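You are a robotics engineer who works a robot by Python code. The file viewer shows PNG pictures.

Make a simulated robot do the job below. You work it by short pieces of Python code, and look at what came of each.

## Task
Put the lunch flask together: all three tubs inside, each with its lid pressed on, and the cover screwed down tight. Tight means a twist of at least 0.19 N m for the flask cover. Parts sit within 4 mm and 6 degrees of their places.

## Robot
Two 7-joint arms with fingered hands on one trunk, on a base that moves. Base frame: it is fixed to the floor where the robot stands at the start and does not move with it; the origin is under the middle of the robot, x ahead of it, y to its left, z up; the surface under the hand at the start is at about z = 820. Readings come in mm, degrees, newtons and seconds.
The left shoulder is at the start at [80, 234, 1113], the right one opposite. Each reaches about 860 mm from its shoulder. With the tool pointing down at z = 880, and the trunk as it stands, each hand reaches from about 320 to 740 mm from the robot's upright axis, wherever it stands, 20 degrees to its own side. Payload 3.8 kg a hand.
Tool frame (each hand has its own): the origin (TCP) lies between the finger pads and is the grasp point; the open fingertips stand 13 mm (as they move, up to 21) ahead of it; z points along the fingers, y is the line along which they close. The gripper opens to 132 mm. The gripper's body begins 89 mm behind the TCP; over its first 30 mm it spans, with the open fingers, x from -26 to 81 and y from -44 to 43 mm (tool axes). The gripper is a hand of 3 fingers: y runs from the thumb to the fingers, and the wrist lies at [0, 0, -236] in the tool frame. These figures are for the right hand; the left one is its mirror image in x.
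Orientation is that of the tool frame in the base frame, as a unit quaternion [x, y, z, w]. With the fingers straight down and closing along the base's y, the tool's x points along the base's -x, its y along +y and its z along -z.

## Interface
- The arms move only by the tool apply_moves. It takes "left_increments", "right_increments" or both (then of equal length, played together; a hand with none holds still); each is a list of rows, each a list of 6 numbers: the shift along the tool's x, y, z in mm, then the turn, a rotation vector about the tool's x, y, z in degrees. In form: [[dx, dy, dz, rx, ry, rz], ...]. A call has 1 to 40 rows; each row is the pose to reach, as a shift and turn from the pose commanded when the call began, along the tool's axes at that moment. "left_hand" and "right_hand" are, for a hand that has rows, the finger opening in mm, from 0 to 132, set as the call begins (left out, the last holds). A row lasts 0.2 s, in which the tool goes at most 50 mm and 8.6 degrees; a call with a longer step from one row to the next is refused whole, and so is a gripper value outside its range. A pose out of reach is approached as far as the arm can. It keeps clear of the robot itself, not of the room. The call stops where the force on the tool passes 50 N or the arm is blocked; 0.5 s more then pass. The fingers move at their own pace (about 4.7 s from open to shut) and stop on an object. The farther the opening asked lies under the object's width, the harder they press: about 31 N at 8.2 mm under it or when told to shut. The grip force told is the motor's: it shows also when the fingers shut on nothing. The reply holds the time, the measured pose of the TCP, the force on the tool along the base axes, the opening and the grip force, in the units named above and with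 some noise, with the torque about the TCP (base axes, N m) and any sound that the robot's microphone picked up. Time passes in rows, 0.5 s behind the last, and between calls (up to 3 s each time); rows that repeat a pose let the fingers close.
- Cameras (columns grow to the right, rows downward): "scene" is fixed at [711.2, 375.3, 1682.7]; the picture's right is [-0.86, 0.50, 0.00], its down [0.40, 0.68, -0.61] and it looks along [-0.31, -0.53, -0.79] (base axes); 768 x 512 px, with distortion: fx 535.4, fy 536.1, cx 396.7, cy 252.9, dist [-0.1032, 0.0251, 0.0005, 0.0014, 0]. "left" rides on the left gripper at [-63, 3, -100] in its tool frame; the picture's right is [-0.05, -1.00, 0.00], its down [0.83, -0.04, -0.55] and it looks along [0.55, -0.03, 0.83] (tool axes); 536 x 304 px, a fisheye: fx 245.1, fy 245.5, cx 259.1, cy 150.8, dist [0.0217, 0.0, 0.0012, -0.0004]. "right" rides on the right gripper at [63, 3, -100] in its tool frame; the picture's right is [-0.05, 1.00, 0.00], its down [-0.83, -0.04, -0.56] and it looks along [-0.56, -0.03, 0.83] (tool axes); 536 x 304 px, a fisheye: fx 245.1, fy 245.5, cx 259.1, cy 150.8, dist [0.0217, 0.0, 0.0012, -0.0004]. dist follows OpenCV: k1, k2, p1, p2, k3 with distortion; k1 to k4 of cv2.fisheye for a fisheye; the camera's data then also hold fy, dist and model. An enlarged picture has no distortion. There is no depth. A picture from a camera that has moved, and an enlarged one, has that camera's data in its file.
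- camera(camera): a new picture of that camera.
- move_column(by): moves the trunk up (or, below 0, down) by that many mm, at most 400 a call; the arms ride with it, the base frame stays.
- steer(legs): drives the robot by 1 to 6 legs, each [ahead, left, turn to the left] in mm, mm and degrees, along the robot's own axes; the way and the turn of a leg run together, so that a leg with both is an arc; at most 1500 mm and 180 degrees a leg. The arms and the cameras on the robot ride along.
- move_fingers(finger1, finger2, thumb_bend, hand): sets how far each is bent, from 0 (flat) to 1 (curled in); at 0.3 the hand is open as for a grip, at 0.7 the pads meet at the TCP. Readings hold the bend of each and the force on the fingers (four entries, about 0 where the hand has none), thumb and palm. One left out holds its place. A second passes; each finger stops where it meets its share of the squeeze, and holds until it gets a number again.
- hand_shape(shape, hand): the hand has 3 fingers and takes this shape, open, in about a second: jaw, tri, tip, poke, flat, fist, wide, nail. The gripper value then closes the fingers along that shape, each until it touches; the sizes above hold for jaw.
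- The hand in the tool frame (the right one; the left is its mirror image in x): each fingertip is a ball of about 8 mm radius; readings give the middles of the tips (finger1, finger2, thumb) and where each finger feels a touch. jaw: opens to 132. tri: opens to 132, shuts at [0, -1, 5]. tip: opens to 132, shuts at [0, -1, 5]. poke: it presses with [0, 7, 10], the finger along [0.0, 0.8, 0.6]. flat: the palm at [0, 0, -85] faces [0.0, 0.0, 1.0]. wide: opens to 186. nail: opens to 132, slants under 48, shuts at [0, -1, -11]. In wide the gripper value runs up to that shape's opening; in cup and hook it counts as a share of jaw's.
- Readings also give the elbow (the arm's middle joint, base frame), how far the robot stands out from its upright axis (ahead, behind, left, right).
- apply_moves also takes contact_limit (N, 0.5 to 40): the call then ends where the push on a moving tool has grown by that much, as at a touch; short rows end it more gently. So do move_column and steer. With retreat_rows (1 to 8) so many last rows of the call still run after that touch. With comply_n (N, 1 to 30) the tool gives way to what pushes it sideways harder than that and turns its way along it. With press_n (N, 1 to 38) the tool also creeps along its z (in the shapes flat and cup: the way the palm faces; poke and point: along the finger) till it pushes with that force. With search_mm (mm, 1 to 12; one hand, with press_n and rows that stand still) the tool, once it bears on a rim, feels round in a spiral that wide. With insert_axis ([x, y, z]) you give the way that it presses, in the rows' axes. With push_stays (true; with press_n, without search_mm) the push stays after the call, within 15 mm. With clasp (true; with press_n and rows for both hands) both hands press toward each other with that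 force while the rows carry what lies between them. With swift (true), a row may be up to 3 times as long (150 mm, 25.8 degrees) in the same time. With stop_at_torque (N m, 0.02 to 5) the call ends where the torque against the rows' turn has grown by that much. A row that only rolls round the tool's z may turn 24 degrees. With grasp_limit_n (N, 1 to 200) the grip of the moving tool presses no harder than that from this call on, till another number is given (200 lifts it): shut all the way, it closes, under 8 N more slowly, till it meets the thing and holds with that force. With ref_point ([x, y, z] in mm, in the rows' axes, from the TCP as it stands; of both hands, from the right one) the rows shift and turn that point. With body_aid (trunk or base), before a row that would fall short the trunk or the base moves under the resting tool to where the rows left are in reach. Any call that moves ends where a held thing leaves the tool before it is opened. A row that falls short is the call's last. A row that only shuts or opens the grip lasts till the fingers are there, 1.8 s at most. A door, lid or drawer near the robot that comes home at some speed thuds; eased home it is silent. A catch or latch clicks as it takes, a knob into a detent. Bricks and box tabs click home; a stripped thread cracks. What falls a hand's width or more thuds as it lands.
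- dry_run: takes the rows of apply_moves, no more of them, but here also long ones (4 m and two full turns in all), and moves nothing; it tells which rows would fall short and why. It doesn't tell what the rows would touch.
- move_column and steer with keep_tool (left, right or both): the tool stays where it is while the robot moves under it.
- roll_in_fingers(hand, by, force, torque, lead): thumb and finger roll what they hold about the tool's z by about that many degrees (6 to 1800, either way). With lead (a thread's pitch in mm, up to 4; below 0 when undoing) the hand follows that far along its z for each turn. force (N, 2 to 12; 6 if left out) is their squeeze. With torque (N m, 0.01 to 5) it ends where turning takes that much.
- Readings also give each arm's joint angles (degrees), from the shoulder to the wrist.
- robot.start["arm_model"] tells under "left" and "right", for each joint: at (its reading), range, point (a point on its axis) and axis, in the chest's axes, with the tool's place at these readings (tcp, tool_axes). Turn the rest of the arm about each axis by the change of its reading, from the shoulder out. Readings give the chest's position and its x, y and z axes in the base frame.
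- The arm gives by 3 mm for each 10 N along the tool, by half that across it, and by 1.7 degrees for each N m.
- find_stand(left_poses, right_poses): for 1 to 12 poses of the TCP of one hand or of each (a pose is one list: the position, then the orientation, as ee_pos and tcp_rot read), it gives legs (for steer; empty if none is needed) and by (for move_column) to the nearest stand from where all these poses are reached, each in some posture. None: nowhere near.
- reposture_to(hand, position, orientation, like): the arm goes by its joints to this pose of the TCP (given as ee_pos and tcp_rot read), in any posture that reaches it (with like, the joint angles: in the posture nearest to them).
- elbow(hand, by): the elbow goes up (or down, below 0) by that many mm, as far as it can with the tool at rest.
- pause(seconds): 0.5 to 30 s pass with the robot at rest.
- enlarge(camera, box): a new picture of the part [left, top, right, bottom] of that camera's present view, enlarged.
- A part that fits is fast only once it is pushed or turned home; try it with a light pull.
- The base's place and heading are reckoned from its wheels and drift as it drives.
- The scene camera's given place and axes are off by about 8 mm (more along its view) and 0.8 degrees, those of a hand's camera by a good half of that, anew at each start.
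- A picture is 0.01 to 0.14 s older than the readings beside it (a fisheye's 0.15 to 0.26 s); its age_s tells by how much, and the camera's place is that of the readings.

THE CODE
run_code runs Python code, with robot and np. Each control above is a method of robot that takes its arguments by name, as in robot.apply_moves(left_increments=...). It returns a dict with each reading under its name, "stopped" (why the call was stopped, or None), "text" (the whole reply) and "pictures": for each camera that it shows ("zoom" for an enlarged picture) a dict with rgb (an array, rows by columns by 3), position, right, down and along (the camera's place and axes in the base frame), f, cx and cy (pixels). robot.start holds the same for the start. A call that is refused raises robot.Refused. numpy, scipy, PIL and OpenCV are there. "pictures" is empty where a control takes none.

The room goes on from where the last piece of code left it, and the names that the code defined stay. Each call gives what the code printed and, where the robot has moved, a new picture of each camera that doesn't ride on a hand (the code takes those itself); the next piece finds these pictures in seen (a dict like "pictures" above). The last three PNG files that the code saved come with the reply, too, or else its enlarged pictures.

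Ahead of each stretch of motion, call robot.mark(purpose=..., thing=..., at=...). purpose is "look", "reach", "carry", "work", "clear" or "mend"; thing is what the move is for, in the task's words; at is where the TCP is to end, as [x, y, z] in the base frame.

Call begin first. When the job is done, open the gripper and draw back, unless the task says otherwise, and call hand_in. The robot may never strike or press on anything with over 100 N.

Request:
begin()

```text
The code runs in /workdir/runs/start0.
time: 0.0
left_ee_pos: [491.1, 122.0, 1082.0]
left_tcp_rot: [-0.001, 1.0, 0.001, 0.0]
left_force: [0.1, 1.0, 0.0]
left_ft_torque: [0.0, 0.03, -0.04]
left_gripper_width: 131.9
left_gripper_force: 0.2
left_shape: jaw
left_bend: [0.3, 0.3, 0.3]
left_finger forces: [0.0, 0.0, 0.0, 0.0, 0.0, 0.0]
left_fingertips: [[-12.4, 74.2, 5.4], [12.4, 74.0, 4.9], [-0.7, -75.7, 3.8]]
left_joint angles: [123.0, 57.2, -62.3, 91.9, -72.2, 109.1, -22.9]
left_elbow: [356.8, 364.1, 1213.2]
right_ee_pos: [331.4, -288.9, 1181.6]
right_tcp_rot: [0.0, 1.0, 0.0, 0.0]
right_force: [0.3, -0.2, 0.3]
right_ft_torque: [0.02, 0.02, -0.02]
right_gripper_width: 132.2
right_gripper_force: 0.0
right_shape: jaw
right_bend: [0.3, 0.3, 0.3]
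right_finger forces: [0.0, 0.0, 0.0, 0.0, 0.1, 0.1]
right_fingertips: [[12.6, 74.5, 5.1], [-11.5, 74.1, 4.4], [0.1, -75.1, 4.0]]
right_joint angles: [30.0, 136.5, 28.3, 104.7, -36.4, 102.5, 129.6]
right_elbow: [99.6, -458.0, 1329.3]
trunk travel left (down, up): [-399.0, 82.0]
robot x, y, heading: [2.6, -2.8, -0.2]
stands out: [579.0, 280.0, 437.0, 537.0]
chest position: [34.1, 0.1, 1100.4]
chest axes: [[0.9143, 0.0, -0.4051], [0.0, 1.0, 0.0], [0.4051, 0.0, 0.9143]]
at 0 s; pictures: scene
```

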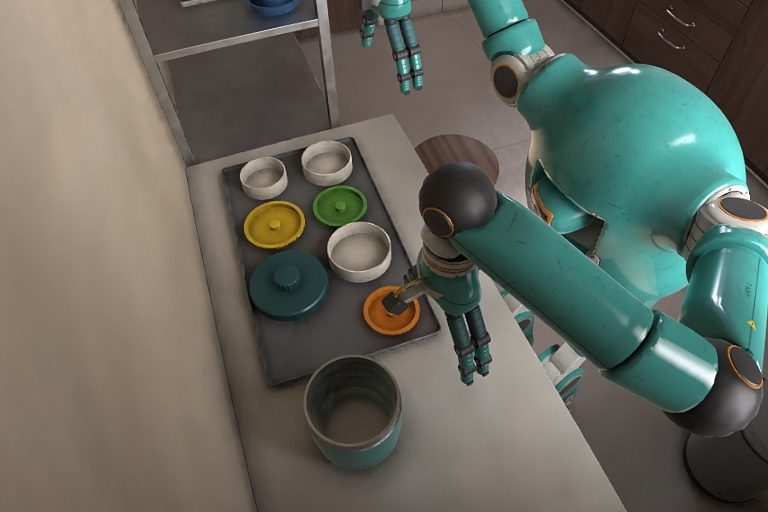

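```python
from PIL import Image
import cv2
print(robot.start.keys())
print(robot.start['arm_model'])
def save(p,name): Image.fromarray(p['rgb']).save(name)
r=robot.enlarge(camera='scene',box=[200,120,460,330]); z1=r['pictures']['zoom']; save(z1,'z1.png')
print({k:v for k,v in z1.items() if k!='rgb'}, z1['rgb'].shape)
l=robot.camera(camera='left')['pictures']['left']; save(l,'l.png')
rr=robot.camera(camera='right')['pictures']['right']; save(rr,'r.png')
print({k:v for k,v in l.items() if k!='rgb'})
print({k:v for k,v in rr.items() if k!='rgb'})
print({k:v for k,v in robot.start['pictures']['scene'].items() if k!='rgb'})
```

```text
dict_keys(['stopped', 'text', 'time', 'left_ee_pos', 'left_tcp_rot', 'left_force', 'left_ft_torque', 'left_gripper_width', 'left_gripper_force', 'left_shape', 'left_bend', 'left_finger forces', 'left_fingertips', 'left_joint angles', 'left_elbow', 'right_ee_pos', 'right_tcp_rot', 'right_force', 'right_ft_torque', 'right_gripper_width', 'right_gripper_force', 'right_shape', 'right_bend', 'right_finger forces', 'right_fingertips', 'right_joint angles', 'right_elbow', 'trunk travel left (down, up)', 'robot x, y, heading', 'stands out', 'chest position', 'chest axes', 'pictures', 'arm_model'])
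{'left': {'at': [123.02, 57.25, -62.32, 91.88, -72.2, 109.13, -22.9], 'range': [[-66.0, 170.0], [-23.0, 147.0], [-147.0, 147.0], [2.0, 144.0], [-164.0, 164.0], [-115.0, 115.0], [-172.0, 172.0]], 'point': [[20.0, 173.9, 0.0], [37.1, 233.6, 30.1], [99.2, 281.1, 87.0], [250.7, 366.8, 233.7], [289.2, 297.6, 294.4], [330.4, 121.6, 385.2], [352.7, 121.6, 335.0]], 'axis': [[0.0, -0.9553, -0.2955], [-0.5449, -0.2478, 0.801], [-0.6418, -0.4916, -0.5887], [0.7333, -0.1684, -0.6588], [-0.2035, 0.8701, -0.449], [0.8418, 0.3897, 0.3734], [-0.4055, 0.0001, 0.9141]], 'slides': [False, False, False, False, False, False, False], 'tcp': [426.3, 121.6, 169.2], 'tool_axes': [[-0.9141, -0.0007, -0.4055], [-0.0006, 1.0, -0.0003], [0.4055, -0.0001, -0.9141]]}, 'right': {'at': [29.99, 136.52, 28.25, 104.67, -36.42, 102.47, 129.58], 'range': [[-66.0, 170.0], [-23.0, 147.0], [-147.0, 147.0], [2.0, 144.0], [-164.0, 164.0], [-115.0, 115.0], [-172.0, 172.0]], 'point': [[20.0, -173.9, 0.0], [30.2, -242.1, 2.6], [6.5, -310.5, 66.7], [-32.3, -456.7, 236.9], [22.1, -414.3, 308.9], [143.6, -288.5, 410.8], [165.9, -288.5, 360.5]], 'axis': [[0.0, -0.9553, 0.2955], [-0.8661, -0.1477, -0.4775], [-0.2449, -0.7075, 0.663], [-0.7938, 0.5389, 0.2818], [0.6005, 0.6215, 0.5031], [-0.5818, 0.7712, -0.2583], [0.4059, 0.0001, -0.9139]], 'slides': [False, False, False, False, False, False, False], 'tcp': [239.5, -288.5, 194.8], 'tool_axes': [[-0.9139, 0.0009, -0.4059], [0.0007, 1.0, 0.0004], [0.4059, 0.0001, -0.9139]]}}
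{'position': array([ 711.2,  375.3, 1682.7]), 'right': array([-0.8634,  0.5045,  0.    ]), 'down': array([ 0.3995,  0.6838, -0.6106]), 'along': array([-0.308 , -0.5272, -0.792 ]), 'f': 1281.0, 'cx': 548.3, 'cy': 324.6, 'age_s': 0.022} (512, 768, 3)
{'position': array([ 553.5,  124.8, 1183.7]), 'right': array([ 5.270e-02, -9.986e-01,  6.000e-04]), 'down': array([-0.8297, -0.0435,  0.5564]), 'along': array([-0.5556, -0.0298, -0.8309]), 'f': 245.1, 'cx': 259.1, 'cy': 150.8, 'fy': 245.5, 'dist': array([ 0.0217,  0.    ,  0.0012, -0.0004]), 'model': 'fisheye', 'age_s': 0.158}
{'position': array([ 270.1, -285.3, 1281.6]), 'right': array([5.270e-02, 9.986e-01, 1.000e-04]), 'down': array([ 0.8293, -0.0439,  0.5572]), 'along': array([ 0.5564, -0.0292, -0.8305]), 'f': 245.1, 'cx': 259.1, 'cy': 150.8, 'fy': 245.5, 'dist': array([ 0.0217,  0.    ,  0.0012, -0.0004]), 'model': 'fisheye', 'age_s': 0.239}
{'position': array([ 711.2,  375.3, 1682.7]), 'right': array([-0.8634,  0.5045,  0.    ]), 'down': array([ 0.3995,  0.6838, -0.6106]), 'along': array([-0.308 , -0.5272, -0.792 ]), 'f': 535.4, 'cx': 396.7, 'cy': 252.9, 'fy': 536.1, 'dist': array([-0.1032,  0.0251,  0.0005,  0.0014,  0.    ]), 'model': 'radial', 'age_s': 0.022}
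at 0 s; pictures: z1.png, l.png, r.png
```

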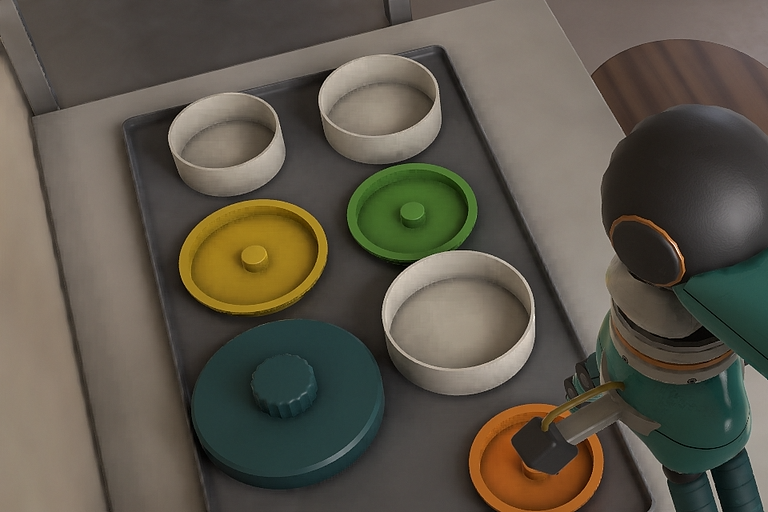

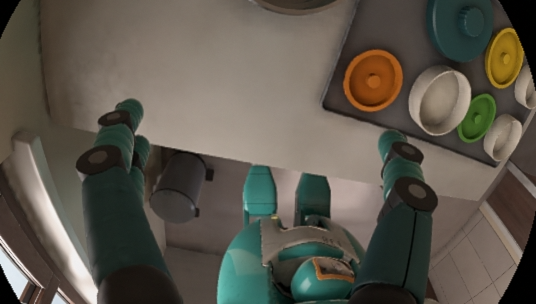

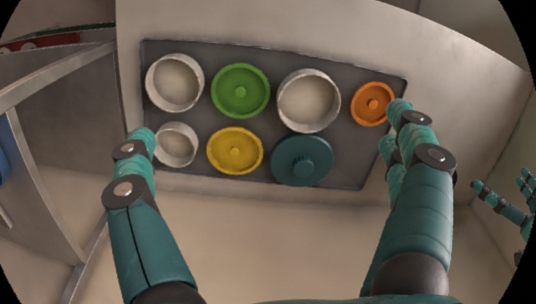

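```python
def zoom(cam,box,name=None):
    p=robot.enlarge(camera=cam,box=box)['pictures']['zoom']
    if name: save(p,name)
    return p
zf=zoom('scene',[262,348,448,472],'zf.png')
za=zoom('scene',[228,130,378,230],'za.png')
zb=zoom('scene',[235,215,400,325],'zb.png')
```

```text
at 0 s; pictures: zf.png, za.png, zb.png
```

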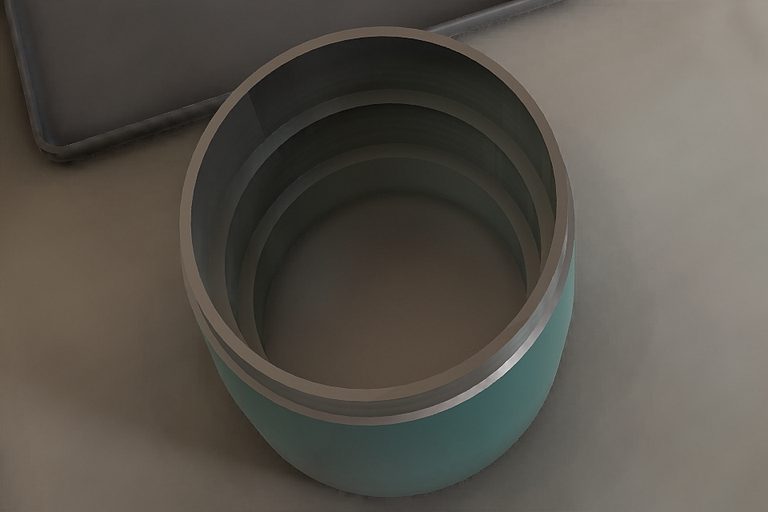

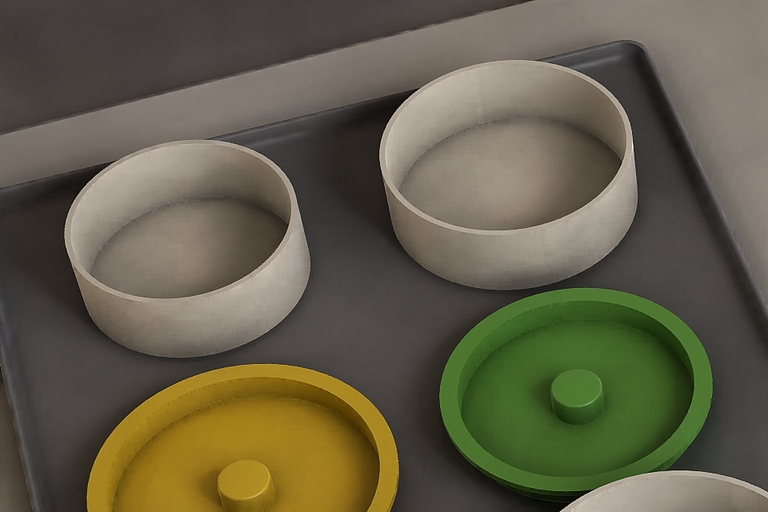

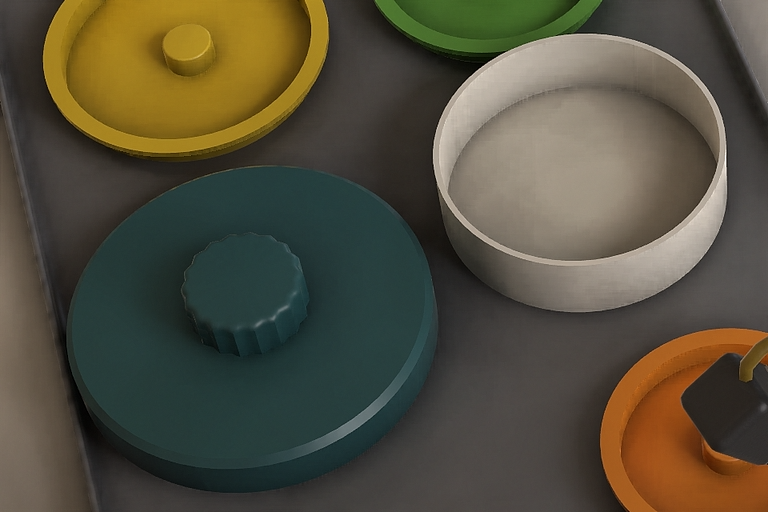

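```python
from scipy.optimize import least_squares
from scipy.spatial.transform import Rotation as Rot
from scipy import ndimage as ndi
def proj(p,P):
    P=np.atleast_2d(P).astype(float)-p['position']
    x=P@p['right'];y=P@p['down'];z=P@p['along']
    m=p.get('model'); fy=p.get('fy',p['f'])
    if m=='fisheye':
        r=np.hypot(x,y); th=np.arctan2(r,z); k=p['dist']
        td=th*(1+k[0]*th**2+k[1]*th**4+k[2]*th**6+k[3]*th**8)
        s=td/np.maximum(r,1e-9); a=x*s;b=y*s
    else:
        a=x/z;b=y/z
        if m=='radial':
            k1,k2,p1,p2,k3=p['dist']; r2=a*a+b*b; q=1+k1*r2+k2*r2*r2+k3*r2**3
            a,b=a*q+2*p1*a*b+p2*(r2+2*a*a), b*q+p1*(r2+2*b*b)+2*p2*a*b
    return np.c_[p['cx']+p['f']*a,p['cy']+fy*b]
def ray(p,uv):
    uv=np.atleast_2d(uv).astype(float); m=p.get('model'); fy=p.get('fy',p['f'])
    K=np.array([[p['f'],0,p['cx']],[0,fy,p['cy']],[0,0,1]])
    if m=='fisheye': n=cv2.fisheye.undistortPoints(uv[:,None],K,np.array(p['dist'],float))[:,0]
    elif m=='radial': n=cv2.undistortPoints(uv[:,None],K,np.array(p['dist'],float))[:,0]
    else: n=(uv-[p['cx'],p['cy']])/[p['f'],fy]
    d=n[:,:1]*p['right']+n[:,1:]*p['down']+p['along']
    return d/np.linalg.norm(d,axis=1,keepdims=True)
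def atz(p,uv,z):
    d=ray(p,uv); t=(z-p['position'][2])/d[:,2]
    return p['position']+d*t[:,None]
def tri(obs):
    A=np.zeros((3,3));b=np.zeros(3)
    for p,uv in obs:
        d=ray(p,uv)[0];M=np.eye(3)-np.outer(d,d);A+=M;b+=M@p['position']
    X=np.linalg.solve(A,b)
    return X,[np.linalg.norm(np.cross(X-p['position'],ray(p,uv)[0])) for p,uv in obs]
np.set_printoptions(precision=2,suppress=True,linewidth=150)
zr1=zoom('right',[130,40,290,180],'zr1.png')
zr2=zoom('right',[255,55,415,195],'zr2.png')
zl1=zoom('left',[330,0,536,170],'zl1.png')
print({k:v for k,v in zr1.items() if k!='rgb'})
```

```text
{'position': array([ 270.1, -285.3, 1281.6]), 'right': array([0.05, 1.  , 0.  ]), 'down': array([ 0.83, -0.04,  0.56]), 'along': array([ 0.56, -0.03, -0.83]), 'f': 707.3, 'cx': 439.9, 'cy': 410.0, 'age_s': 0.239}
at 0 s; pictures: zr1.png, zr2.png, zl1.png
```

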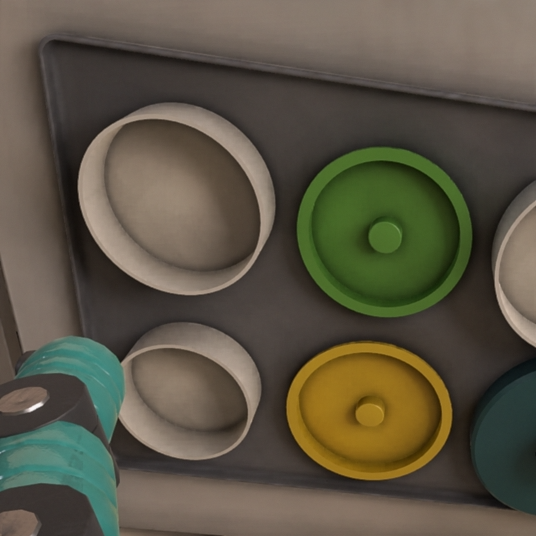

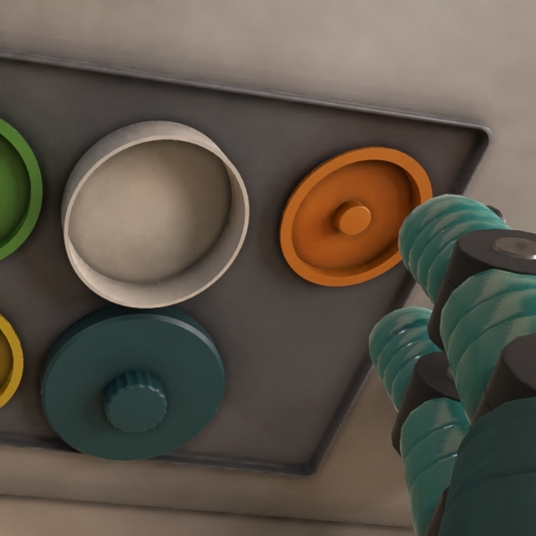

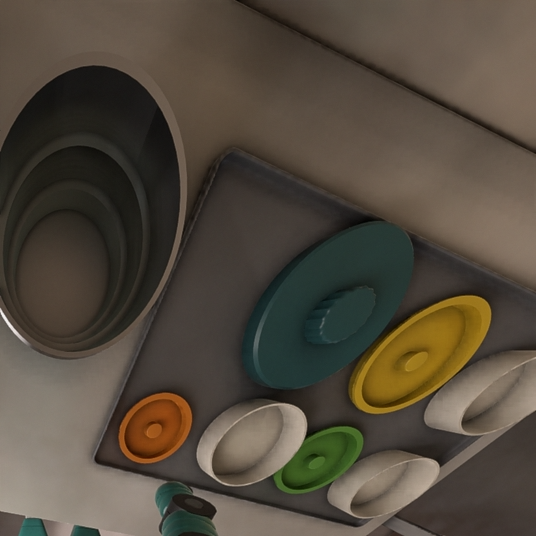

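```python
print('green knob',tri([(za,[577,387]),(zr1,[385,237]),(zl1,[317,463])]))
print('yellow knob',tri([(zb,[187,43]),(zr1,[370,414]),(zl1,[417,361])]))
print('orange knob',tri([(zr2,[355,220]),(zl1,[154,431])]))
print('cover knob',tri([(zb,[242,282]),(zr2,[136,409]),(zl1,[349,313])]))
def circ(p,uv,z):
    P=atz(p,uv,z)[:,:2]
    A=np.c_[2*P,np.ones(len(P))];s=np.linalg.lstsq(A,(P**2).sum(1),rcond=None)[0]
    R=np.sqrt(s[2]+s[0]**2+s[1]**2)
    return s[:2],R,np.std(np.linalg.norm(P-s[:2],axis=1))
for z in (850,860,870):
    print(z,'small',circ(za,[[65,235],[200,140],[300,205],[165,302]],z),circ(zr1,[[172,345],[250,415],[197,460],[122,415]],z))
    print(z,'mid',circ(za,[[379,152],[515,60],[634,145],[500,235]],z),circ(zr1,[[79,185],[155,114],[267,220],[190,295]],z))
    print(z,'big',circ(zb,[[433,155],[585,34],[727,150],[570,266]],z),circ(zr2,[[63,232],[170,135],[249,210],[140,308]],z))
for z in (920,940,960):
    print(z,'flask',circ(zf,[[179,220],[385,27],[568,205],[365,402]],z),circ(zl1,[[95,52],[187,185],[70,352],[150,305]],z))
```

```text
green knob (array([ 427.19, -332.28,  851.01]), [np.float64(12.225978773369825), np.float64(4.3911148511092986), np.float64(8.53303555063386)])
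yellow knob (array([ 564.88, -357.87,  847.79]), [np.float64(11.812933101321057), np.float64(5.79654648558221), np.float64(6.4977029375921544)])
orange knob (array([461.97, -58.27, 842.08]), [np.float64(1.2218290249998616), np.float64(1.221829024999855)])
cover knob (array([ 599.6 , -210.13,  872.16]), [np.float64(9.410095151441046), np.float64(4.103256410017205), np.float64(6.033438215405938)])
850 small (array([ 531.99, -527.68]), np.float64(51.38538823231498), np.float64(0.09042151498600352)) (array([ 545.3 , -487.41]), np.float64(49.180097193957316), np.float64(1.168893136048595))
850 mid (array([ 387.21, -498.67]), np.float64(57.95611464153968), np.float64(0.22264416283084687)) (array([ 402.68, -456.51]), np.float64(56.55496198041105), np.float64(0.17238839259833463))
850 big (array([ 443.08, -230.95]), np.float64(63.5511432053932), np.float64(0.19156967666415553)) (array([ 458.28, -197.4 ]), np.float64(62.57615628763401), np.float64(0.07596565760376454))
860 small (array([ 534.14, -516.84]), np.float64(50.76829458234967), np.float64(0.0893356315347797)) (array([ 538.92, -482.72]), np.float64(48.0406139410877), np.float64(1.14181034791028))
860 mid (array([ 391.1 , -488.18]), np.float64(57.260112304066105), np.float64(0.21997040081777514)) (array([ 399.61, -452.54]), np.float64(55.244606049447086), np.float64(0.16839422224156284))
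860 big (array([ 446.3 , -223.67]), np.float64(62.787949459683155), np.float64(0.18926909209989845)) (array([ 453.92, -199.44]), np.float64(61.12629168411805), np.float64(0.07420556359071412))
870 small (array([ 536.3 , -505.99]), np.float64(50.151200932388306), np.float64(0.08824974808350537)) (array([ 532.55, -478.04]), np.float64(46.90113068820988), np.float64(1.1147275597719755))
870 mid (array([ 394.99, -477.68]), np.float64(56.564109966590266), np.float64(0.21729663880467)) (array([ 396.53, -448.58]), np.float64(53.93425011848387), np.float64(0.16440005188480594))
870 big (array([ 449.52, -216.39]), np.float64(62.024755713972496), np.float64(0.18696850753564634)) (array([ 449.56, -201.48]), np.float64(59.676427080601314), np.float64(0.0724454695776303))
920 flask (array([611.67,  70.97]), np.float64(72.60422372571776), np.float64(0.16926799511430365)) (array([625.5 ,  88.94]), np.float64(74.47707911655722), np.float64(0.10488122866755124))
940 flask (array([614.28,  78.95]), np.float64(70.70035002110151), np.float64(0.16482934308559058)) (array([620.04,  91.66]), np.float64(68.82845726471453), np.float64(0.09692664173788447))
960 flask (array([616.89,  86.93]), np.float64(68.79647631647748), np.float64(0.1603906910568998)) (array([614.58,  94.38]), np.float64(63.179835412870446), np.float64(0.08897205480822745))
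at 0 s; pictures: none, as the robot has not moved
```

```python
base={'scene':robot.camera(camera='scene')['pictures']['scene'],'left':l,'right':rr}
def cpts(c,n=72,a0=0,a1=360):
    a=np.radians(np.linspace(a0,a1,n,endpoint=False))
    return np.c_[c[0]+c[3]*np.cos(a),c[1]+c[3]*np.sin(a),np.full(n,c[2])]
def corr(p,d):
    q=dict(p); Rm=np.c_[p['right'],p['down'],p['along']]
    q['position']=p['position']+Rm@np.array(d[:3])
    R2=Rm@Rot.from_rotvec(np.radians(d[3:6])).as_matrix()
    q['right'],q['down'],q['along']=R2.T
    return q
# coarse bundle
pobs=[('gk','scene',za,[577,387]),('gk','right',zr1,[385,237]),('gk','left',zl1,[317,463]),
('yk','scene',zb,[187,43]),('yk','right',zr1,[370,414]),('yk','left',zl1,[417,361]),
('ok','right',zr2,[355,220]),('ok','left',zl1,[154,431]),
('ck','scene',zb,[242,282]),('ck','right',zr2,[136,409]),('ck','left',zl1,[349,313])]
cobs=[('S','scene',za,[[65,235],[200,140],[300,205],[165,302]]),('S','right',zr1,[[172,345],[250,415],[197,460]]),
('M','scene',za,[[379,152],[515,60],[634,145],[500,235]]),('M','right',zr1,[[79,185],[155,114],[267,220],[190,295]]),
('B','scene',zb,[[433,155],[585,34],[727,150],[570,266]]),('B','right',zr2,[[63,232],[170,135],[249,210],[140,308]]),
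('F','scene',zf,[[179,220],[385,27],[568,205],[365,402]]),('F','left',zl1,[[95,52],[187,185],[70,352],[150,305]])]
pn=['gk','yk','ok','ck'];cn=['S','M','B','F'];cams=['scene','left','right']
x0=np.r_[np.zeros(18),427,-332,850,565,-358,848,462,-58,842,600,-210,872, 539,-483,860,48,400,-452,860,55,454,-199,860,61,620,91,940,69]
sig={'scene':[6,6,10,.6,.6,.6],'left':[3,3,4,.35,.35,.35],'right':[3,3,4,.35,.35,.35]}
def res0(x):
    D={c:x[6*i:6*i+6] for i,c in enumerate(cams)}
    out=[D[c]/sig[c] for c in cams]
    for n,c,p,uv in pobs:
        X=x[18+3*pn.index(n):][:3];q=corr(p,D[c])
        out.append(np.cross(X-q['position'],ray(q,uv)[0])/0.6)
    for n,c,p,uv in cobs:
        X=x[30+4*cn.index(n):][:4];q=corr(p,D[c])
        out.append((np.linalg.norm(atz(q,uv,X[2])[:,:2]-X[:2],axis=1)-X[3])/0.6)
    return np.concatenate(out)
s=least_squares(res0,x0);print(s.cost);print(s.x[:18].reshape(3,6));print(s.x[18:30].reshape(4,3));print(s.x[30:].reshape(4,4))
D={c:s.x[6*i:6*i+6] for i,c in enumerate(cams)}
```

```text
8.401389429462775
[[-0.83  8.73  7.05 -0.55  0.31  0.78]
 [ 0.8   0.4   0.22  0.1   0.11 -0.37]
 [-0.26  0.55 -3.   -0.03  0.06  0.1 ]]
[[ 428.89 -328.79  842.76]
 [ 566.88 -353.87  841.92]
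 [ 462.96  -57.37  843.51]
 [ 602.22 -205.29  867.54]]
[[ 535.83 -482.95  865.26   48.97]
 [ 397.56 -450.87  865.96   55.03]
 [ 453.13 -198.93  862.82   61.13]
 [ 620.21   92.06  939.85   69.17]]
at 0 s; pictures: none, as the robot has not moved
```

```python
def zoom_at(cam,P,half,name=None,b=None):
    b=b or robot.camera(camera=cam)['pictures'][cam]
    q=corr(b,D[cam]);uv=proj(q,P)[0]
    dist=np.linalg.norm(np.array(P)-q['position']);h=half/dist*b['f']
    W,H=(768,512) if cam=='scene' else (536,304)
    hx=h*(1.5 if cam=='scene' else 1)
    box=[int(max(0,uv[0]-hx)),int(max(0,uv[1]-h)),int(min(W,uv[0]+hx)),int(min(H,uv[1]+h))]
    return zoom(cam,box,name)
parts={'g':[429,-329,838],'y':[567,-354,838],'o':[463,-57,838],'c':[602,-205,850],'S':[536,-483,845],'M':[398,-451,845],'B':[453,-199,845]}
Z={}
for n,P in parts.items():
    for c in cams:
        try: Z[n,c]=zoom_at(c,P,85 if n=='c' else 72,b=base[c])
        except Exception as e: print(n,c,e)
def mont(ims,name,cols=3,h=512,gam=0.75):
    ims=[i['rgb'] if isinstance(i,dict) else i for i in ims]
    ims=[cv2.resize(i,(int(i.shape[1]*h/i.shape[0]),h),interpolation=cv2.INTER_CUBIC) for i in ims]
    rows=[np.hstack(ims[i:i+cols]) for i in range(0,len(ims),cols)]
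    W=max(r.shape[1] for r in rows)
    im=np.vstack([np.pad(r,((0,0),(0,W-r.shape[1]),(0,0))) for r in rows])
    Image.fromarray((255*(im/255.)**gam).astype(np.uint8)).save(name)
mont([Z['g','scene'],Z['g','left'],Z['y','scene'],Z['y','left']],'a.png',2)
mont([Z['o','scene'],Z['o','left'],Z['c','scene'],Z['c','left']],'b.png',2)
mont([Z[n,'right'] for n in 'gyocSM'],'c.png',3)
```

```text
at 0 s; pictures: a.png, b.png, c.png
```

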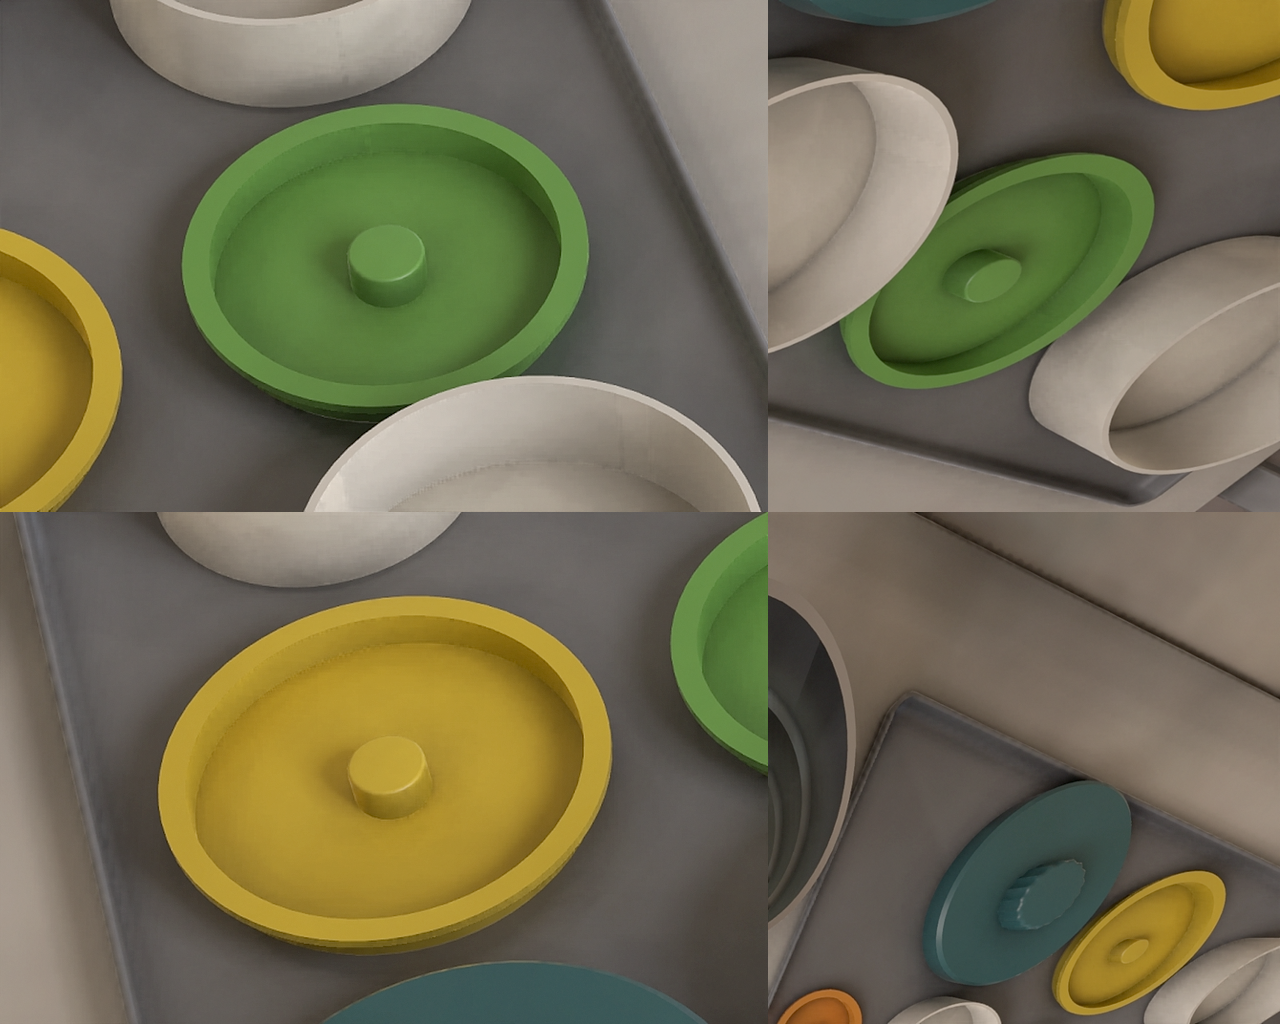

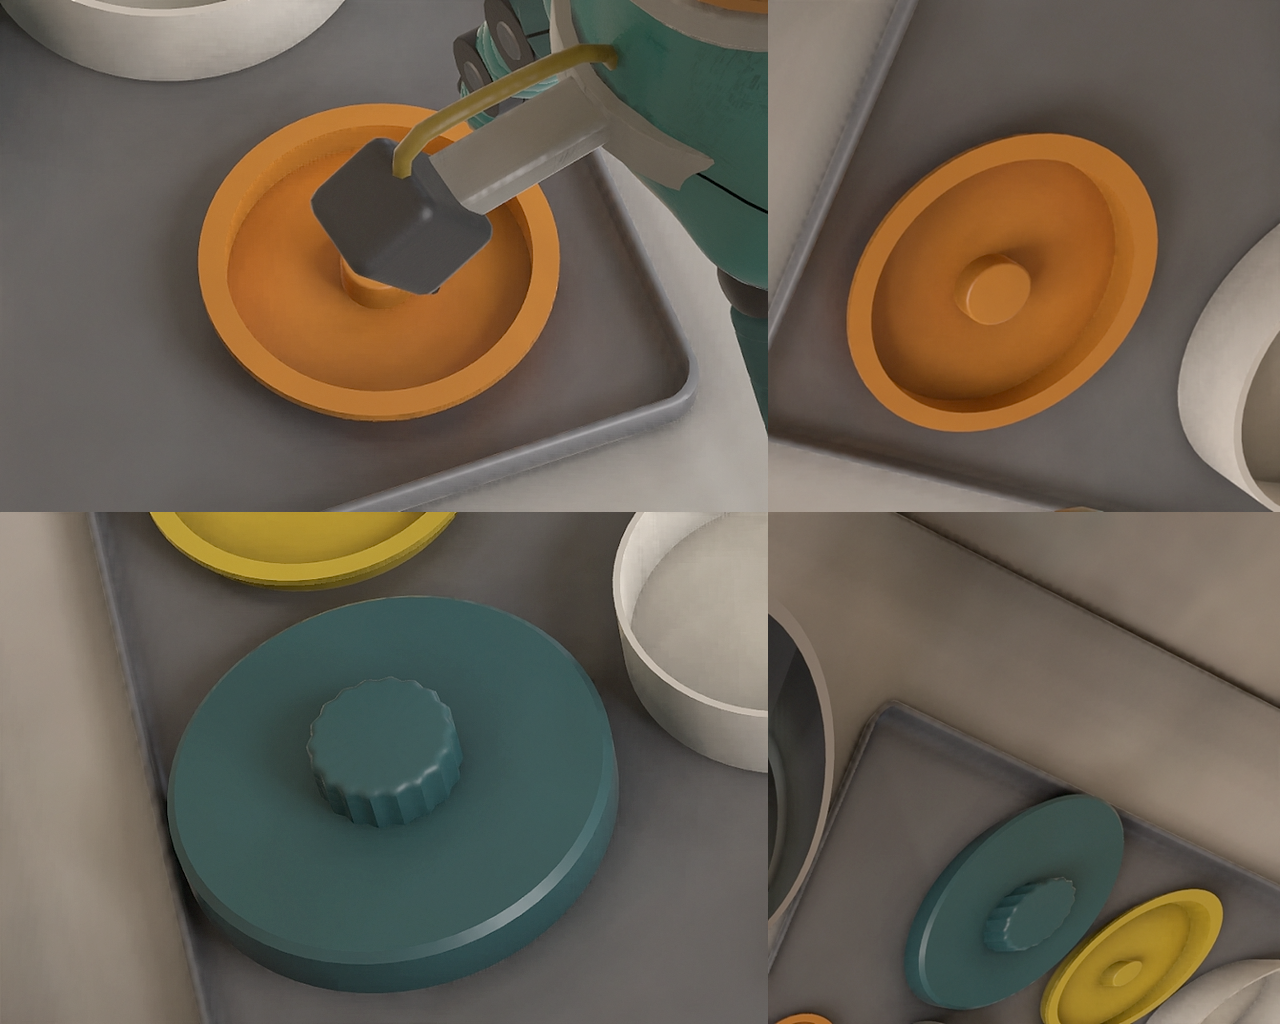

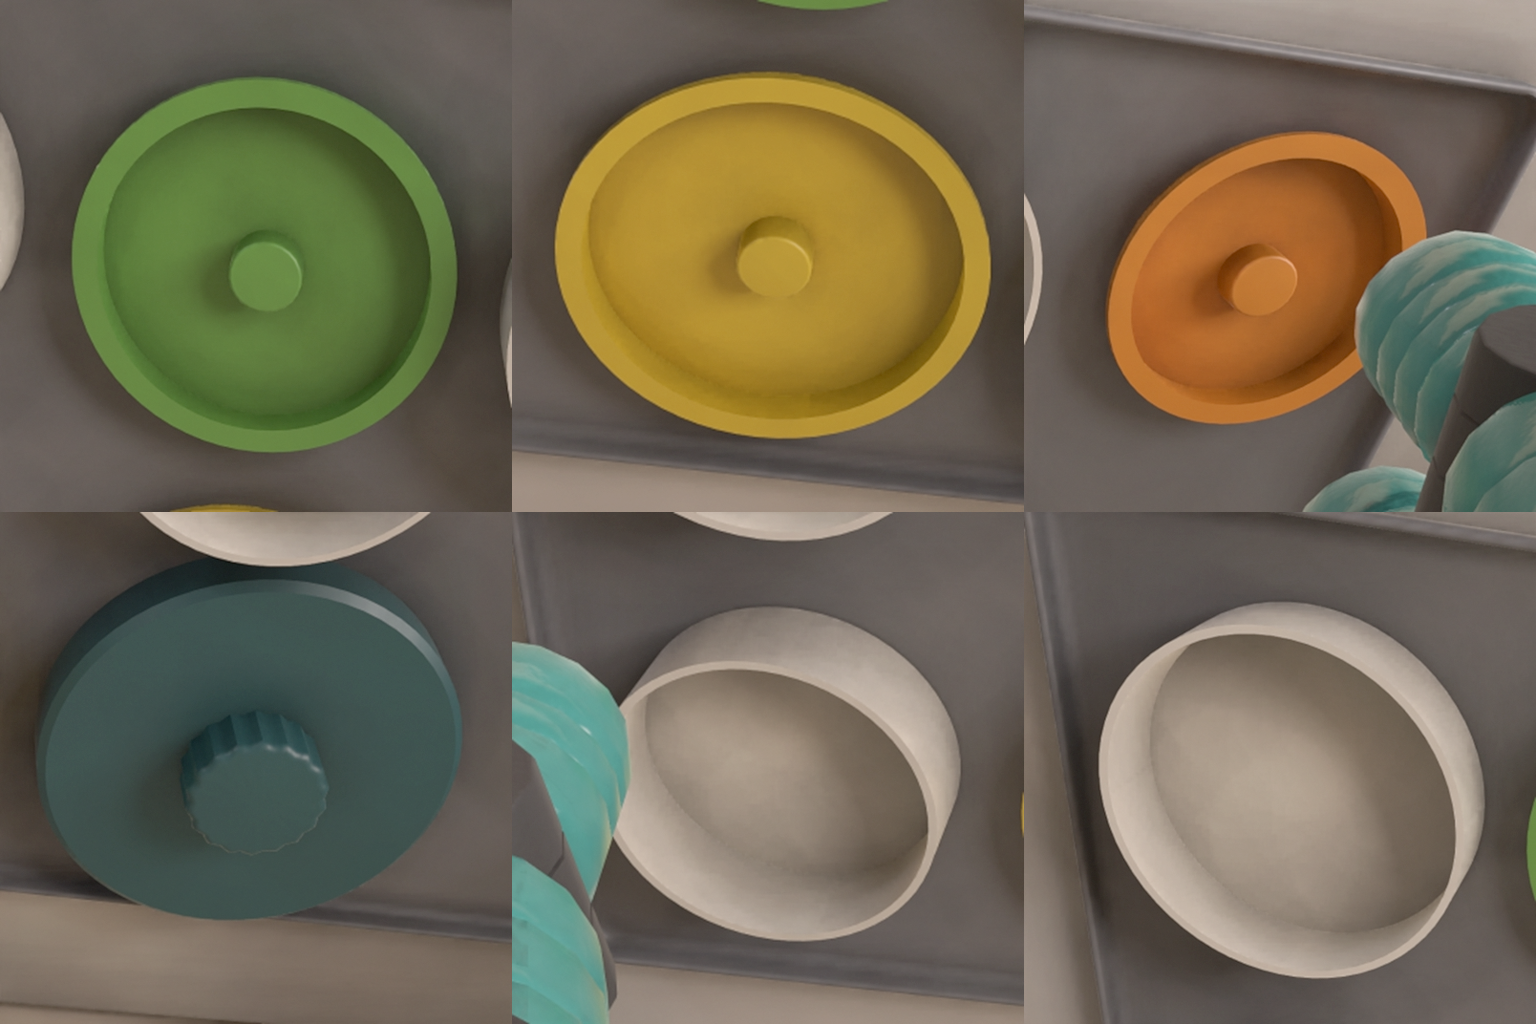

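```python
def edges(p,q,c,side='all',w=4,n=90,minm=3.0,pol=0):
    # p: picture, q: corrected camera, c: circle; returns edge pixels near the projected circle
    P=cpts(c,n); P2=cpts([c[0],c[1],c[2],c[3]+0.5],n)
    v=q['position'][:2]-np.array(c[:2]); v/=np.linalg.norm(v)
    nn=(P[:,:2]-c[:2])/c[3]; tc=q['position'][:2]-P[:,:2]
    cs=(nn*tc).sum(1)/np.linalg.norm(q['position']-P,axis=1)
    keep={'all':np.ones(n,bool),'far':cs<0.0,'near':cs>0.08}[side]
    uv=proj(q,P); t=np.roll(uv,-1,0)-np.roll(uv,1,0); t/=np.linalg.norm(t,axis=1,keepdims=True)
    nr=np.c_[t[:,1],-t[:,0]]; nr*=np.sign(((proj(q,P2)-uv)*nr).sum(1))[:,None]
    im=ndi.gaussian_filter(p['rgb'].astype(float),(0.8,0.8,0)); H,W=im.shape[:2]
    ss=np.arange(-w-1,w+1.01,0.25); out=[]
    front=((P-q['position'])@q['along'])>0
    for i in np.where(keep&front)[0]:
        if not(w+3<uv[i,0]<W-w-4 and w+3<uv[i,1]<H-w-4): continue
        pr=0
        for o in (-1.5,0,1.5):
            pts=uv[i]+o*t[i]+ss[:,None]*nr[i]
            pr=pr+np.stack([ndi.map_coordinates(im[...,k],[pts[:,1],pts[:,0]],order=1) for k in range(3)],1)/3
        g=(pr[4:]-pr[:-4]); m=np.linalg.norm(g,axis=1); s2=ss[2:-2]
        if pol: m=m*(np.sign(g.sum(1))==pol)
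        j=m.argmax()
        if m[j]<minm or j<2 or j>len(m)-3: continue
        lo,hi=max(0,j-4),min(len(m),j+5); ww=np.maximum(m[lo:hi]-0.6*m[j],0)
        out.append(uv[i]+nr[i]*(ww@s2[lo:hi])/ww.sum())
    return np.array(out).reshape(-1,2)
def overlay(p,q,cs,pts=None,col=(255,0,0)):
    im=p['rgb'].copy()
    for c in cs:
        for u in proj(q,cpts(c,90)):
            if np.all(np.abs(u)<5000): cv2.circle(im,(int(round(u[0])),int(round(u[1]))),0,col,-1)
    if pts is not None:
        for u in pts: cv2.circle(im,(int(round(u[0])),int(round(u[1]))),1,(0,255,255),-1)
    return im
def Q(p,c): return corr(p,D[c])
k=536/512
print('g',circ(Q(Z['g','scene'],'scene'),[[182,262],[400,104],[589,245],[340,405]],843),circ(Q(Z['g','scene'],'scene'),[[210,262],[400,123],[561,245],[370,385]],843))
print('y',circ(Q(Z['y','scene'],'scene'),[[159,283],[410,84],[611,235],[360,429]],843),circ(Q(Z['y','scene'],'scene'),[[187,283],[410,103],[584,235],[360,407]],843))
print('o',circ(Q(Z['o','scene'],'scene'),[[198,258],[380,103],[560,255],[380,415]],843),circ(Q(Z['o','scene'],'scene'),[[227,258],[380,126],[532,255],[380,390]],843))
print('knob',circ(Q(Z['g','right'],'right'),np.array([[230,276],[266,241],[302,276],[266,311]])*k,843))
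print('cover',circ(Q(Z['c','scene'],'scene'),[[175,290],[400,84],[608,245],[370,438]],850))
print('cknob',circ(Q(Z['c','scene'],'scene'),[[306,230],[385,164],[456,220],[380,287]],868))
for z in (820,824,828):
    print(z,circ(Q(za,'scene'),[[90,320],[180,357],[260,335],[310,265]],z),circ(Q(zb,'scene'),[[455,255],[575,312],[680,277],[724,210]],z),circ(Q(zf,'scene'),[[270,445],[390,497],[480,473],[550,390]],z))
```

```text
g (array([ 429.07, -329.26]), np.float64(56.66079526107837), np.float64(0.04099879037049915)) (array([ 429.04, -329.36]), np.float64(48.95313426287281), np.float64(0.12175722591844522))
y (array([ 567.12, -354.83]), np.float64(62.43666711409739), np.float64(0.2174278312130663)) (array([ 567.06, -354.87]), np.float64(54.94493209431507), np.float64(0.26255422701331355))
o (array([465.85, -56.62]), np.float64(50.613152148438566), np.float64(0.0005484601962806939)) (array([465.8 , -56.44]), np.float64(42.737629465767306), np.float64(0.09328547520067541))
knob (array([ 428.71, -328.6 ]), np.float64(10.593537945581858), np.float64(0.03697187546516087))
cover (array([ 601.17, -205.58]), np.float64(71.11214386993477), np.float64(0.24776781266107686))
cknob (array([ 602.23, -205.08]), np.float64(24.448069424490328), np.float64(0.07673298278057694))
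820 (array([ 534.04, -496.29]), np.float64(50.35624240285351), np.float64(0.02928819735824774)) (array([ 450.9 , -206.56]), np.float64(62.0234665991977), np.float64(0.0751467833992507)) (array([620.35,  94.35]), np.float64(66.70549975634842), np.float64(0.2433496357878531))
824 (array([ 534.88, -492.18]), np.float64(50.1197697359445), np.float64(0.029150660127336272)) (array([ 452.13, -203.82]), np.float64(61.73220470478809), np.float64(0.07479389447363763)) (array([620.79,  95.68]), np.float64(66.39225105723429), np.float64(0.24220686709382935))
828 (array([ 535.72, -488.08]), np.float64(49.883297069045796), np.float64(0.02901312289651007)) (array([ 453.36, -201.08]), np.float64(61.44094281037588), np.float64(0.07444100554797409)) (array([621.23,  97.01]), np.float64(66.07900235813186), np.float64(0.2410640983997775))
at 0 s; pictures: none, as the robot has not moved
```

```python
Z['F','scene']=zf; Z['F','left']=zl1
Z['y','left']=Z['y','left']
# parameters
par=dict(gx=429,gy=-329.2,yx=567,yy=-354.6,ox=465,oy=-56.8,cx=601.5,cy=-205.4,Sx=535.8,Sy=-483,Mx=397.6,My=-450.9,Bx=453.1,By=-198.9,Fx=620.2,Fy=92,
 lz=843,gR=56.6,gr=49,yR=62.5,yr=55,oR=50.6,orr=42.8,Sz=865.3,Mz=866,Bz=862.8,SR=49,MR=55,BR=61.1,Sr=46.5,Mr=52.5,Br=58.6,tz=831,Fz=939.9,FR=69.2,Fr=64.8)
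def feats(a):
    f=[]
    for n in 'gyo':
        f.append((n,[a[n+'x'],a[n+'y'],a['lz'],a[n+'R']],'far',0))
        f.append((n,[a[n+'x'],a[n+'y'],a['lz'],a['orr' if n=='o' else n+'r']],'all',1))
    for n in 'SMB':
        f.append((n,[a[n+'x'],a[n+'y'],a[n+'z'],a[n+'R']],'far',-1))
        f.append((n,[a[n+'x'],a[n+'y'],a[n+'z'],a[n+'r']],'near',1))
        f.append((n,[a[n+'x'],a[n+'y'],a['tz'],a[n+'R']],'near',-1))
    f.append(('F',[a['Fx'],a['Fy'],a['Fz'],a['FR']],'all',0))
    f.append(('F',[a['Fx'],a['Fy'],a['Fz'],a['Fr']],'all',1))
    return f
views=[(n,c,p) for (n,c),p in Z.items()]
def cres(q,uv,c):
    P=atz(q,uv,c[2]); d=P[:,:2]-c[:2]; rr_=np.linalg.norm(d,axis=1); nn=d/rr_[:,None]
    P0=np.c_[c[:2]+nn*c[3],np.full(len(P),c[2])]
    tt=np.c_[-nn[:,1],nn[:,0],np.zeros(len(P))]
    v=P0-q['position']; m=np.cross(v,tt); m/=np.linalg.norm(m,axis=1,keepdims=True)
    return (ray(q,uv)*m).sum(1)*np.linalg.norm(v,axis=1)
def bundle(views,ws=(8,4,3),extra=None):
    global par,D,E
    keys=list(par)
    for w in ws:
        E=[]
        for vi,(n,c,p) in enumerate(views):
            for fi,(m,cc,side,pol) in enumerate(feats(par)):
                if m in n:
                    e=edges(p,Q(p,c),cc,side,w,pol=pol)
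                    if len(e)>5: E.append((vi,fi,e))
        def res(x,det=False):
            Dd={c:x[6*i:6*i+6] for i,c in enumerate(cams)}; a=dict(zip(keys,x[18:])); F=feats(a)
            qs=[corr(p,Dd[c]) for n,c,p in views]
            out=[cres(qs[vi],e,np.array(F[fi][1])) for vi,fi,e in E]
            if det: return out
            out=[np.sign(o)*np.sqrt(np.log1p((o/0.25)**2))*0.5 for o in out]
            out+=[Dd[c]/sig[c] for c in cams]+[(x[18:]-np.array([par[k] for k in keys]))*0.002]
            if extra: out.append(extra(Dd,a))
            return np.concatenate(out)
        s=least_squares(res,np.r_[np.concatenate([D[c] for c in cams]),[par[k] for k in keys]],max_nfev=25)
        D={c:s.x[6*i:6*i+6] for i,c in enumerate(cams)}; par=dict(zip(keys,s.x[18:]))
        print('median abs',np.median(np.abs(np.concatenate(res(s.x,True)))))
    print(D); print({k:round(float(v),1) for k,v in par.items()})
bundle(views)
mont([overlay(Z[n,c],Q(Z[n,c],c),[f[1] for f in feats(par) if f[0]==n]) for n,c in [('S','scene'),('S','right'),('o','scene'),('o','left'),('F','scene'),('F','left')]],'a.png',2)
```

```text
median abs 0.033973899280283965
median abs 0.03294566688013614
median abs 0.03306909513705518
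{'scene': array([ 4.01,  3.44, 11.71, -0.82,  0.07,  0.55]), 'left': array([ 0.24, -0.51, -1.87,  0.16, -0.05, -0.19]), 'right': array([-0.37,  0.31, -1.29,  0.02,  0.04,  0.09])}
{'gx': 429.3, 'gy': -329.4, 'yx': 567.0, 'yy': -354.3, 'ox': 464.0, 'oy': -57.8, 'cx': 601.5, 'cy': -205.4, 'Sx': 536.6, 'Sy': -483.0, 'Mx': 398.1, 'My': -452.7, 'Bx': 452.6, 'By': -199.3, 'Fx': 617.9, 'Fy': 95.2, 'lz': 842.0, 'gR': 56.3, 'gr': 48.8, 'yR': 62.1, 'yr': 54.7, 'oR': 50.4, 'orr': 43.0, 'Sz': 862.8, 'Mz': 862.7, 'Bz': 862.8, 'SR': 48.9, 'MR': 54.8, 'BR': 60.7, 'Sr': 46.4, 'Mr': 52.2, 'Br': 58.2, 'tz': 829.5, 'Fz': 951.1, 'FR': 68.0, 'Fr': 64.0}
at 0 s; pictures: a.png
```

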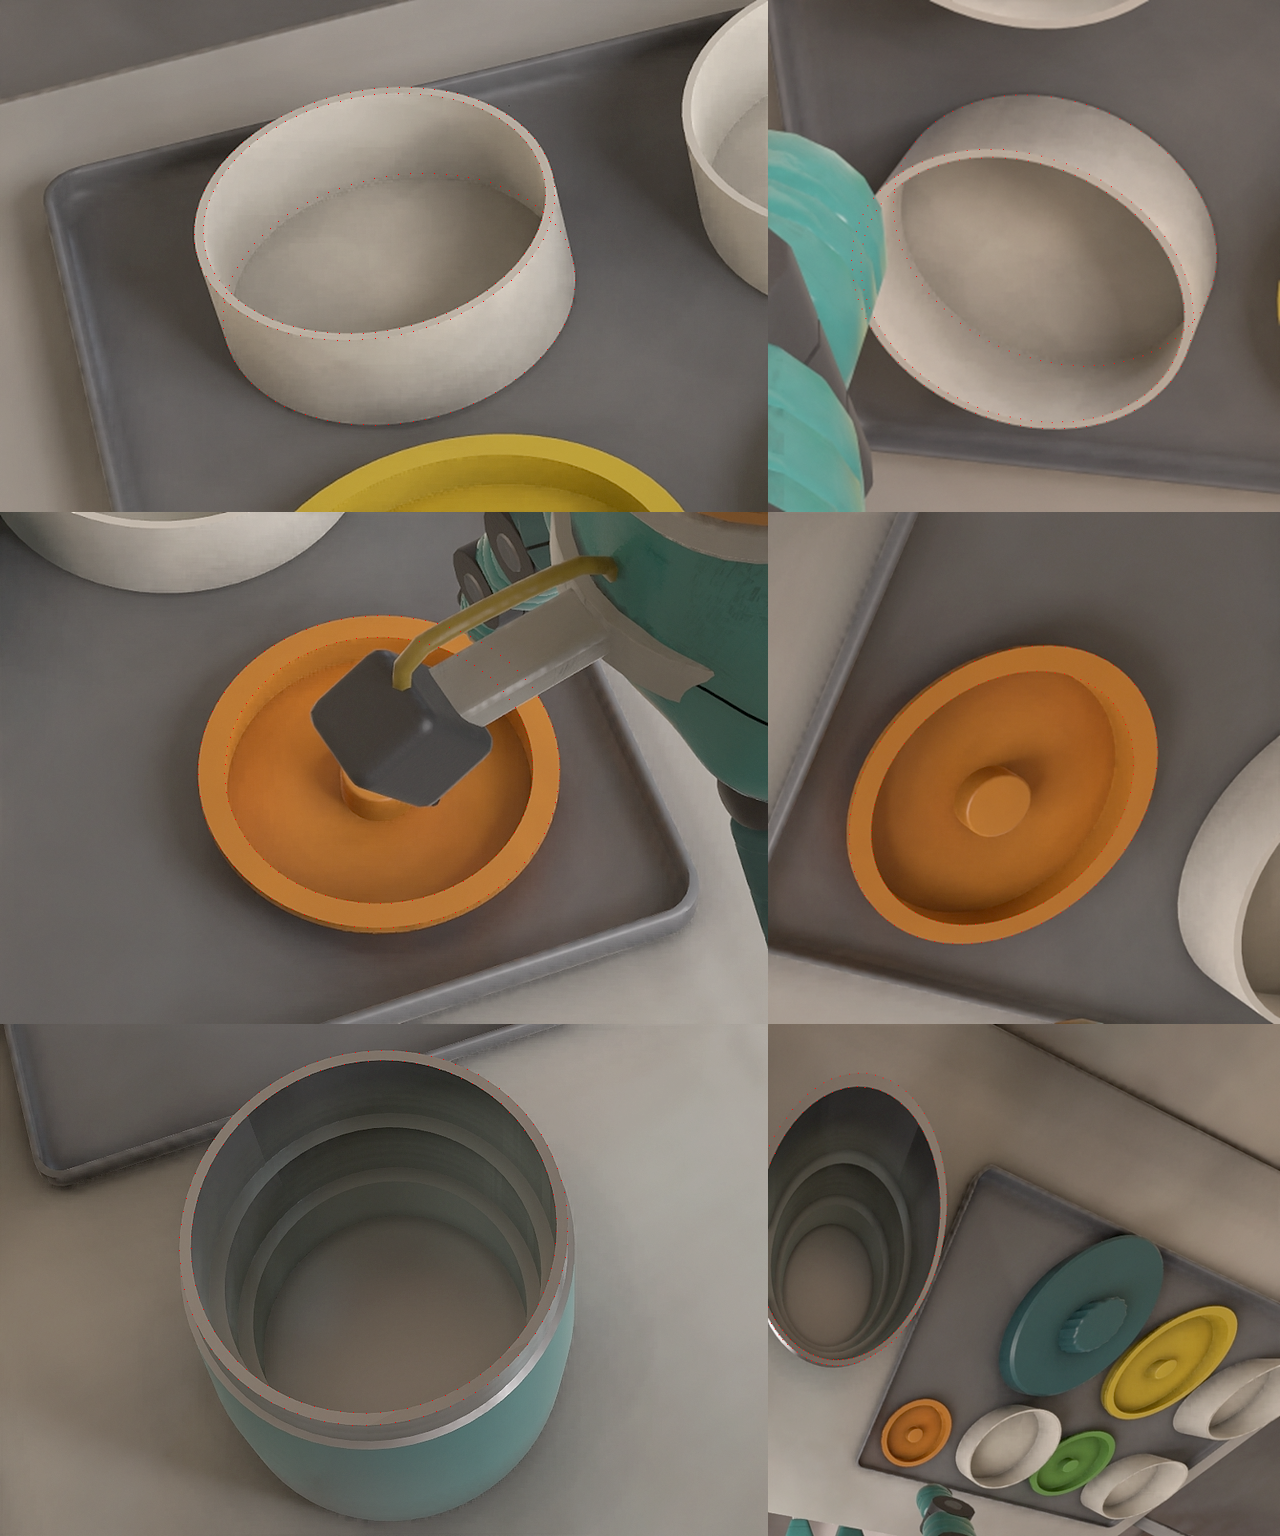

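```python
def fitRz(obs,xy,R0,z0):
    def r(x): return np.concatenate([cres(q,np.array(uv,float),np.array([xy[0],xy[1],x[1],x[0]])) for q,uv in obs])
    s=least_squares(r,[R0,z0]); return s.x,np.abs(s.fun).max().round(2)
F=[par['Fx'],par['Fy']]; qs=Q(zf,'scene'); ql=Q(zl1,'left')
print('step1 inner',fitRz([(qs,[[388,103],[225,270],[540,240],[290,138],[480,135]])],58,910))
print('step1 inner L',fitRz([(ql,[[80,146],[143,235],[4,255]])],58,910))
print('step2 inner',fitRz([(qs,[[392,156],[252,315],[527,290],[300,193]])],52,870))
print('floor',fitRz([(qs,[[395,192],[265,320],[300,235]])],52,830))
print('shoulder',fitRz([(qs,[[365,425],[575,215],[480,390],[250,385]])],70,935))
print('bottom',fitRz([(qs,[[270,445],[390,497],[480,473],[550,390]])],70,825))
qg=Q(Z['g','scene'],'scene');G=[par['gx'],par['gy']]
print('lid floor',fitRz([(qg,[[400,150],[300,166],[490,170]])],48,833))
print('knob top',fitRz([(qg,[[349,254],[387,225],[425,252],[387,283]])],10,843))
print('knob bot',fitRz([(qg,[[351,280],[388,307],[427,278]])],10,833))
qy=Q(Z['y','scene'],'scene');Y=[par['yx'],par['yy']]
print('lid bottom',fitRz([(qy,[[380,443],[520,400],[290,432]])],58,830))
qc=Q(Z['c','scene'],'scene');qcr=Q(Z['c','right'],'right')
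def fitC(obs,c0):
    s=least_squares(lambda x:np.concatenate([cres(q,np.array(uv,float),x) for q,uv in obs]),c0);return s.x,np.abs(s.fun).max().round(2)
print('cover top',fitC([(qc,[[175,290],[400,85],[608,245],[370,438]]),(qcr,np.array([[46,265],[280,81],[455,220],[235,407]])*k)],[601,-205,850,71]))
print('cover knob',fitC([(qc,[[306,230],[385,164],[456,220],[380,287]]),(qcr,np.array([[187,290],[260,232],[328,280],[255,343]])*k)],[601,-205,870,24]))
print('cover knob base',fitRz([(qc,[[380,315],[462,250],[320,280]]),(qcr,np.array([[255,200],[180,262]])*k)],[602,-205.5],24,850))
print('cover bottom',fitRz([(qc,[[370,480],[619,290],[520,440],[230,430]]),(qcr,np.array([[150,65],[36,235],[400,85]])*k)],[602,-205.5],74,830))
mont([overlay(zl1,ql,[f[1] for f in feats(par) if f[0]=='F'])[30:380,:250]],'a.png',1,h=1000)
```

```text
Traceback (most recent call last):
  File "code9", line 6, in <module>
    print('step1 inner',fitRz([(qs,[[388,103],[225,270],[540,240],[290,138],[480,135]])],58,910))
                        ~~~~~^^^^^^^^^^^^^^^^^^^^^^^^^^^^^^^^^^^^^^^^^^^^^^^^^^^^^^^^^^^^^^^^^^^
TypeError: fitRz() missing 1 required positional argument: 'z0'
at 0 s; pictures: none, as the robot has not moved
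```

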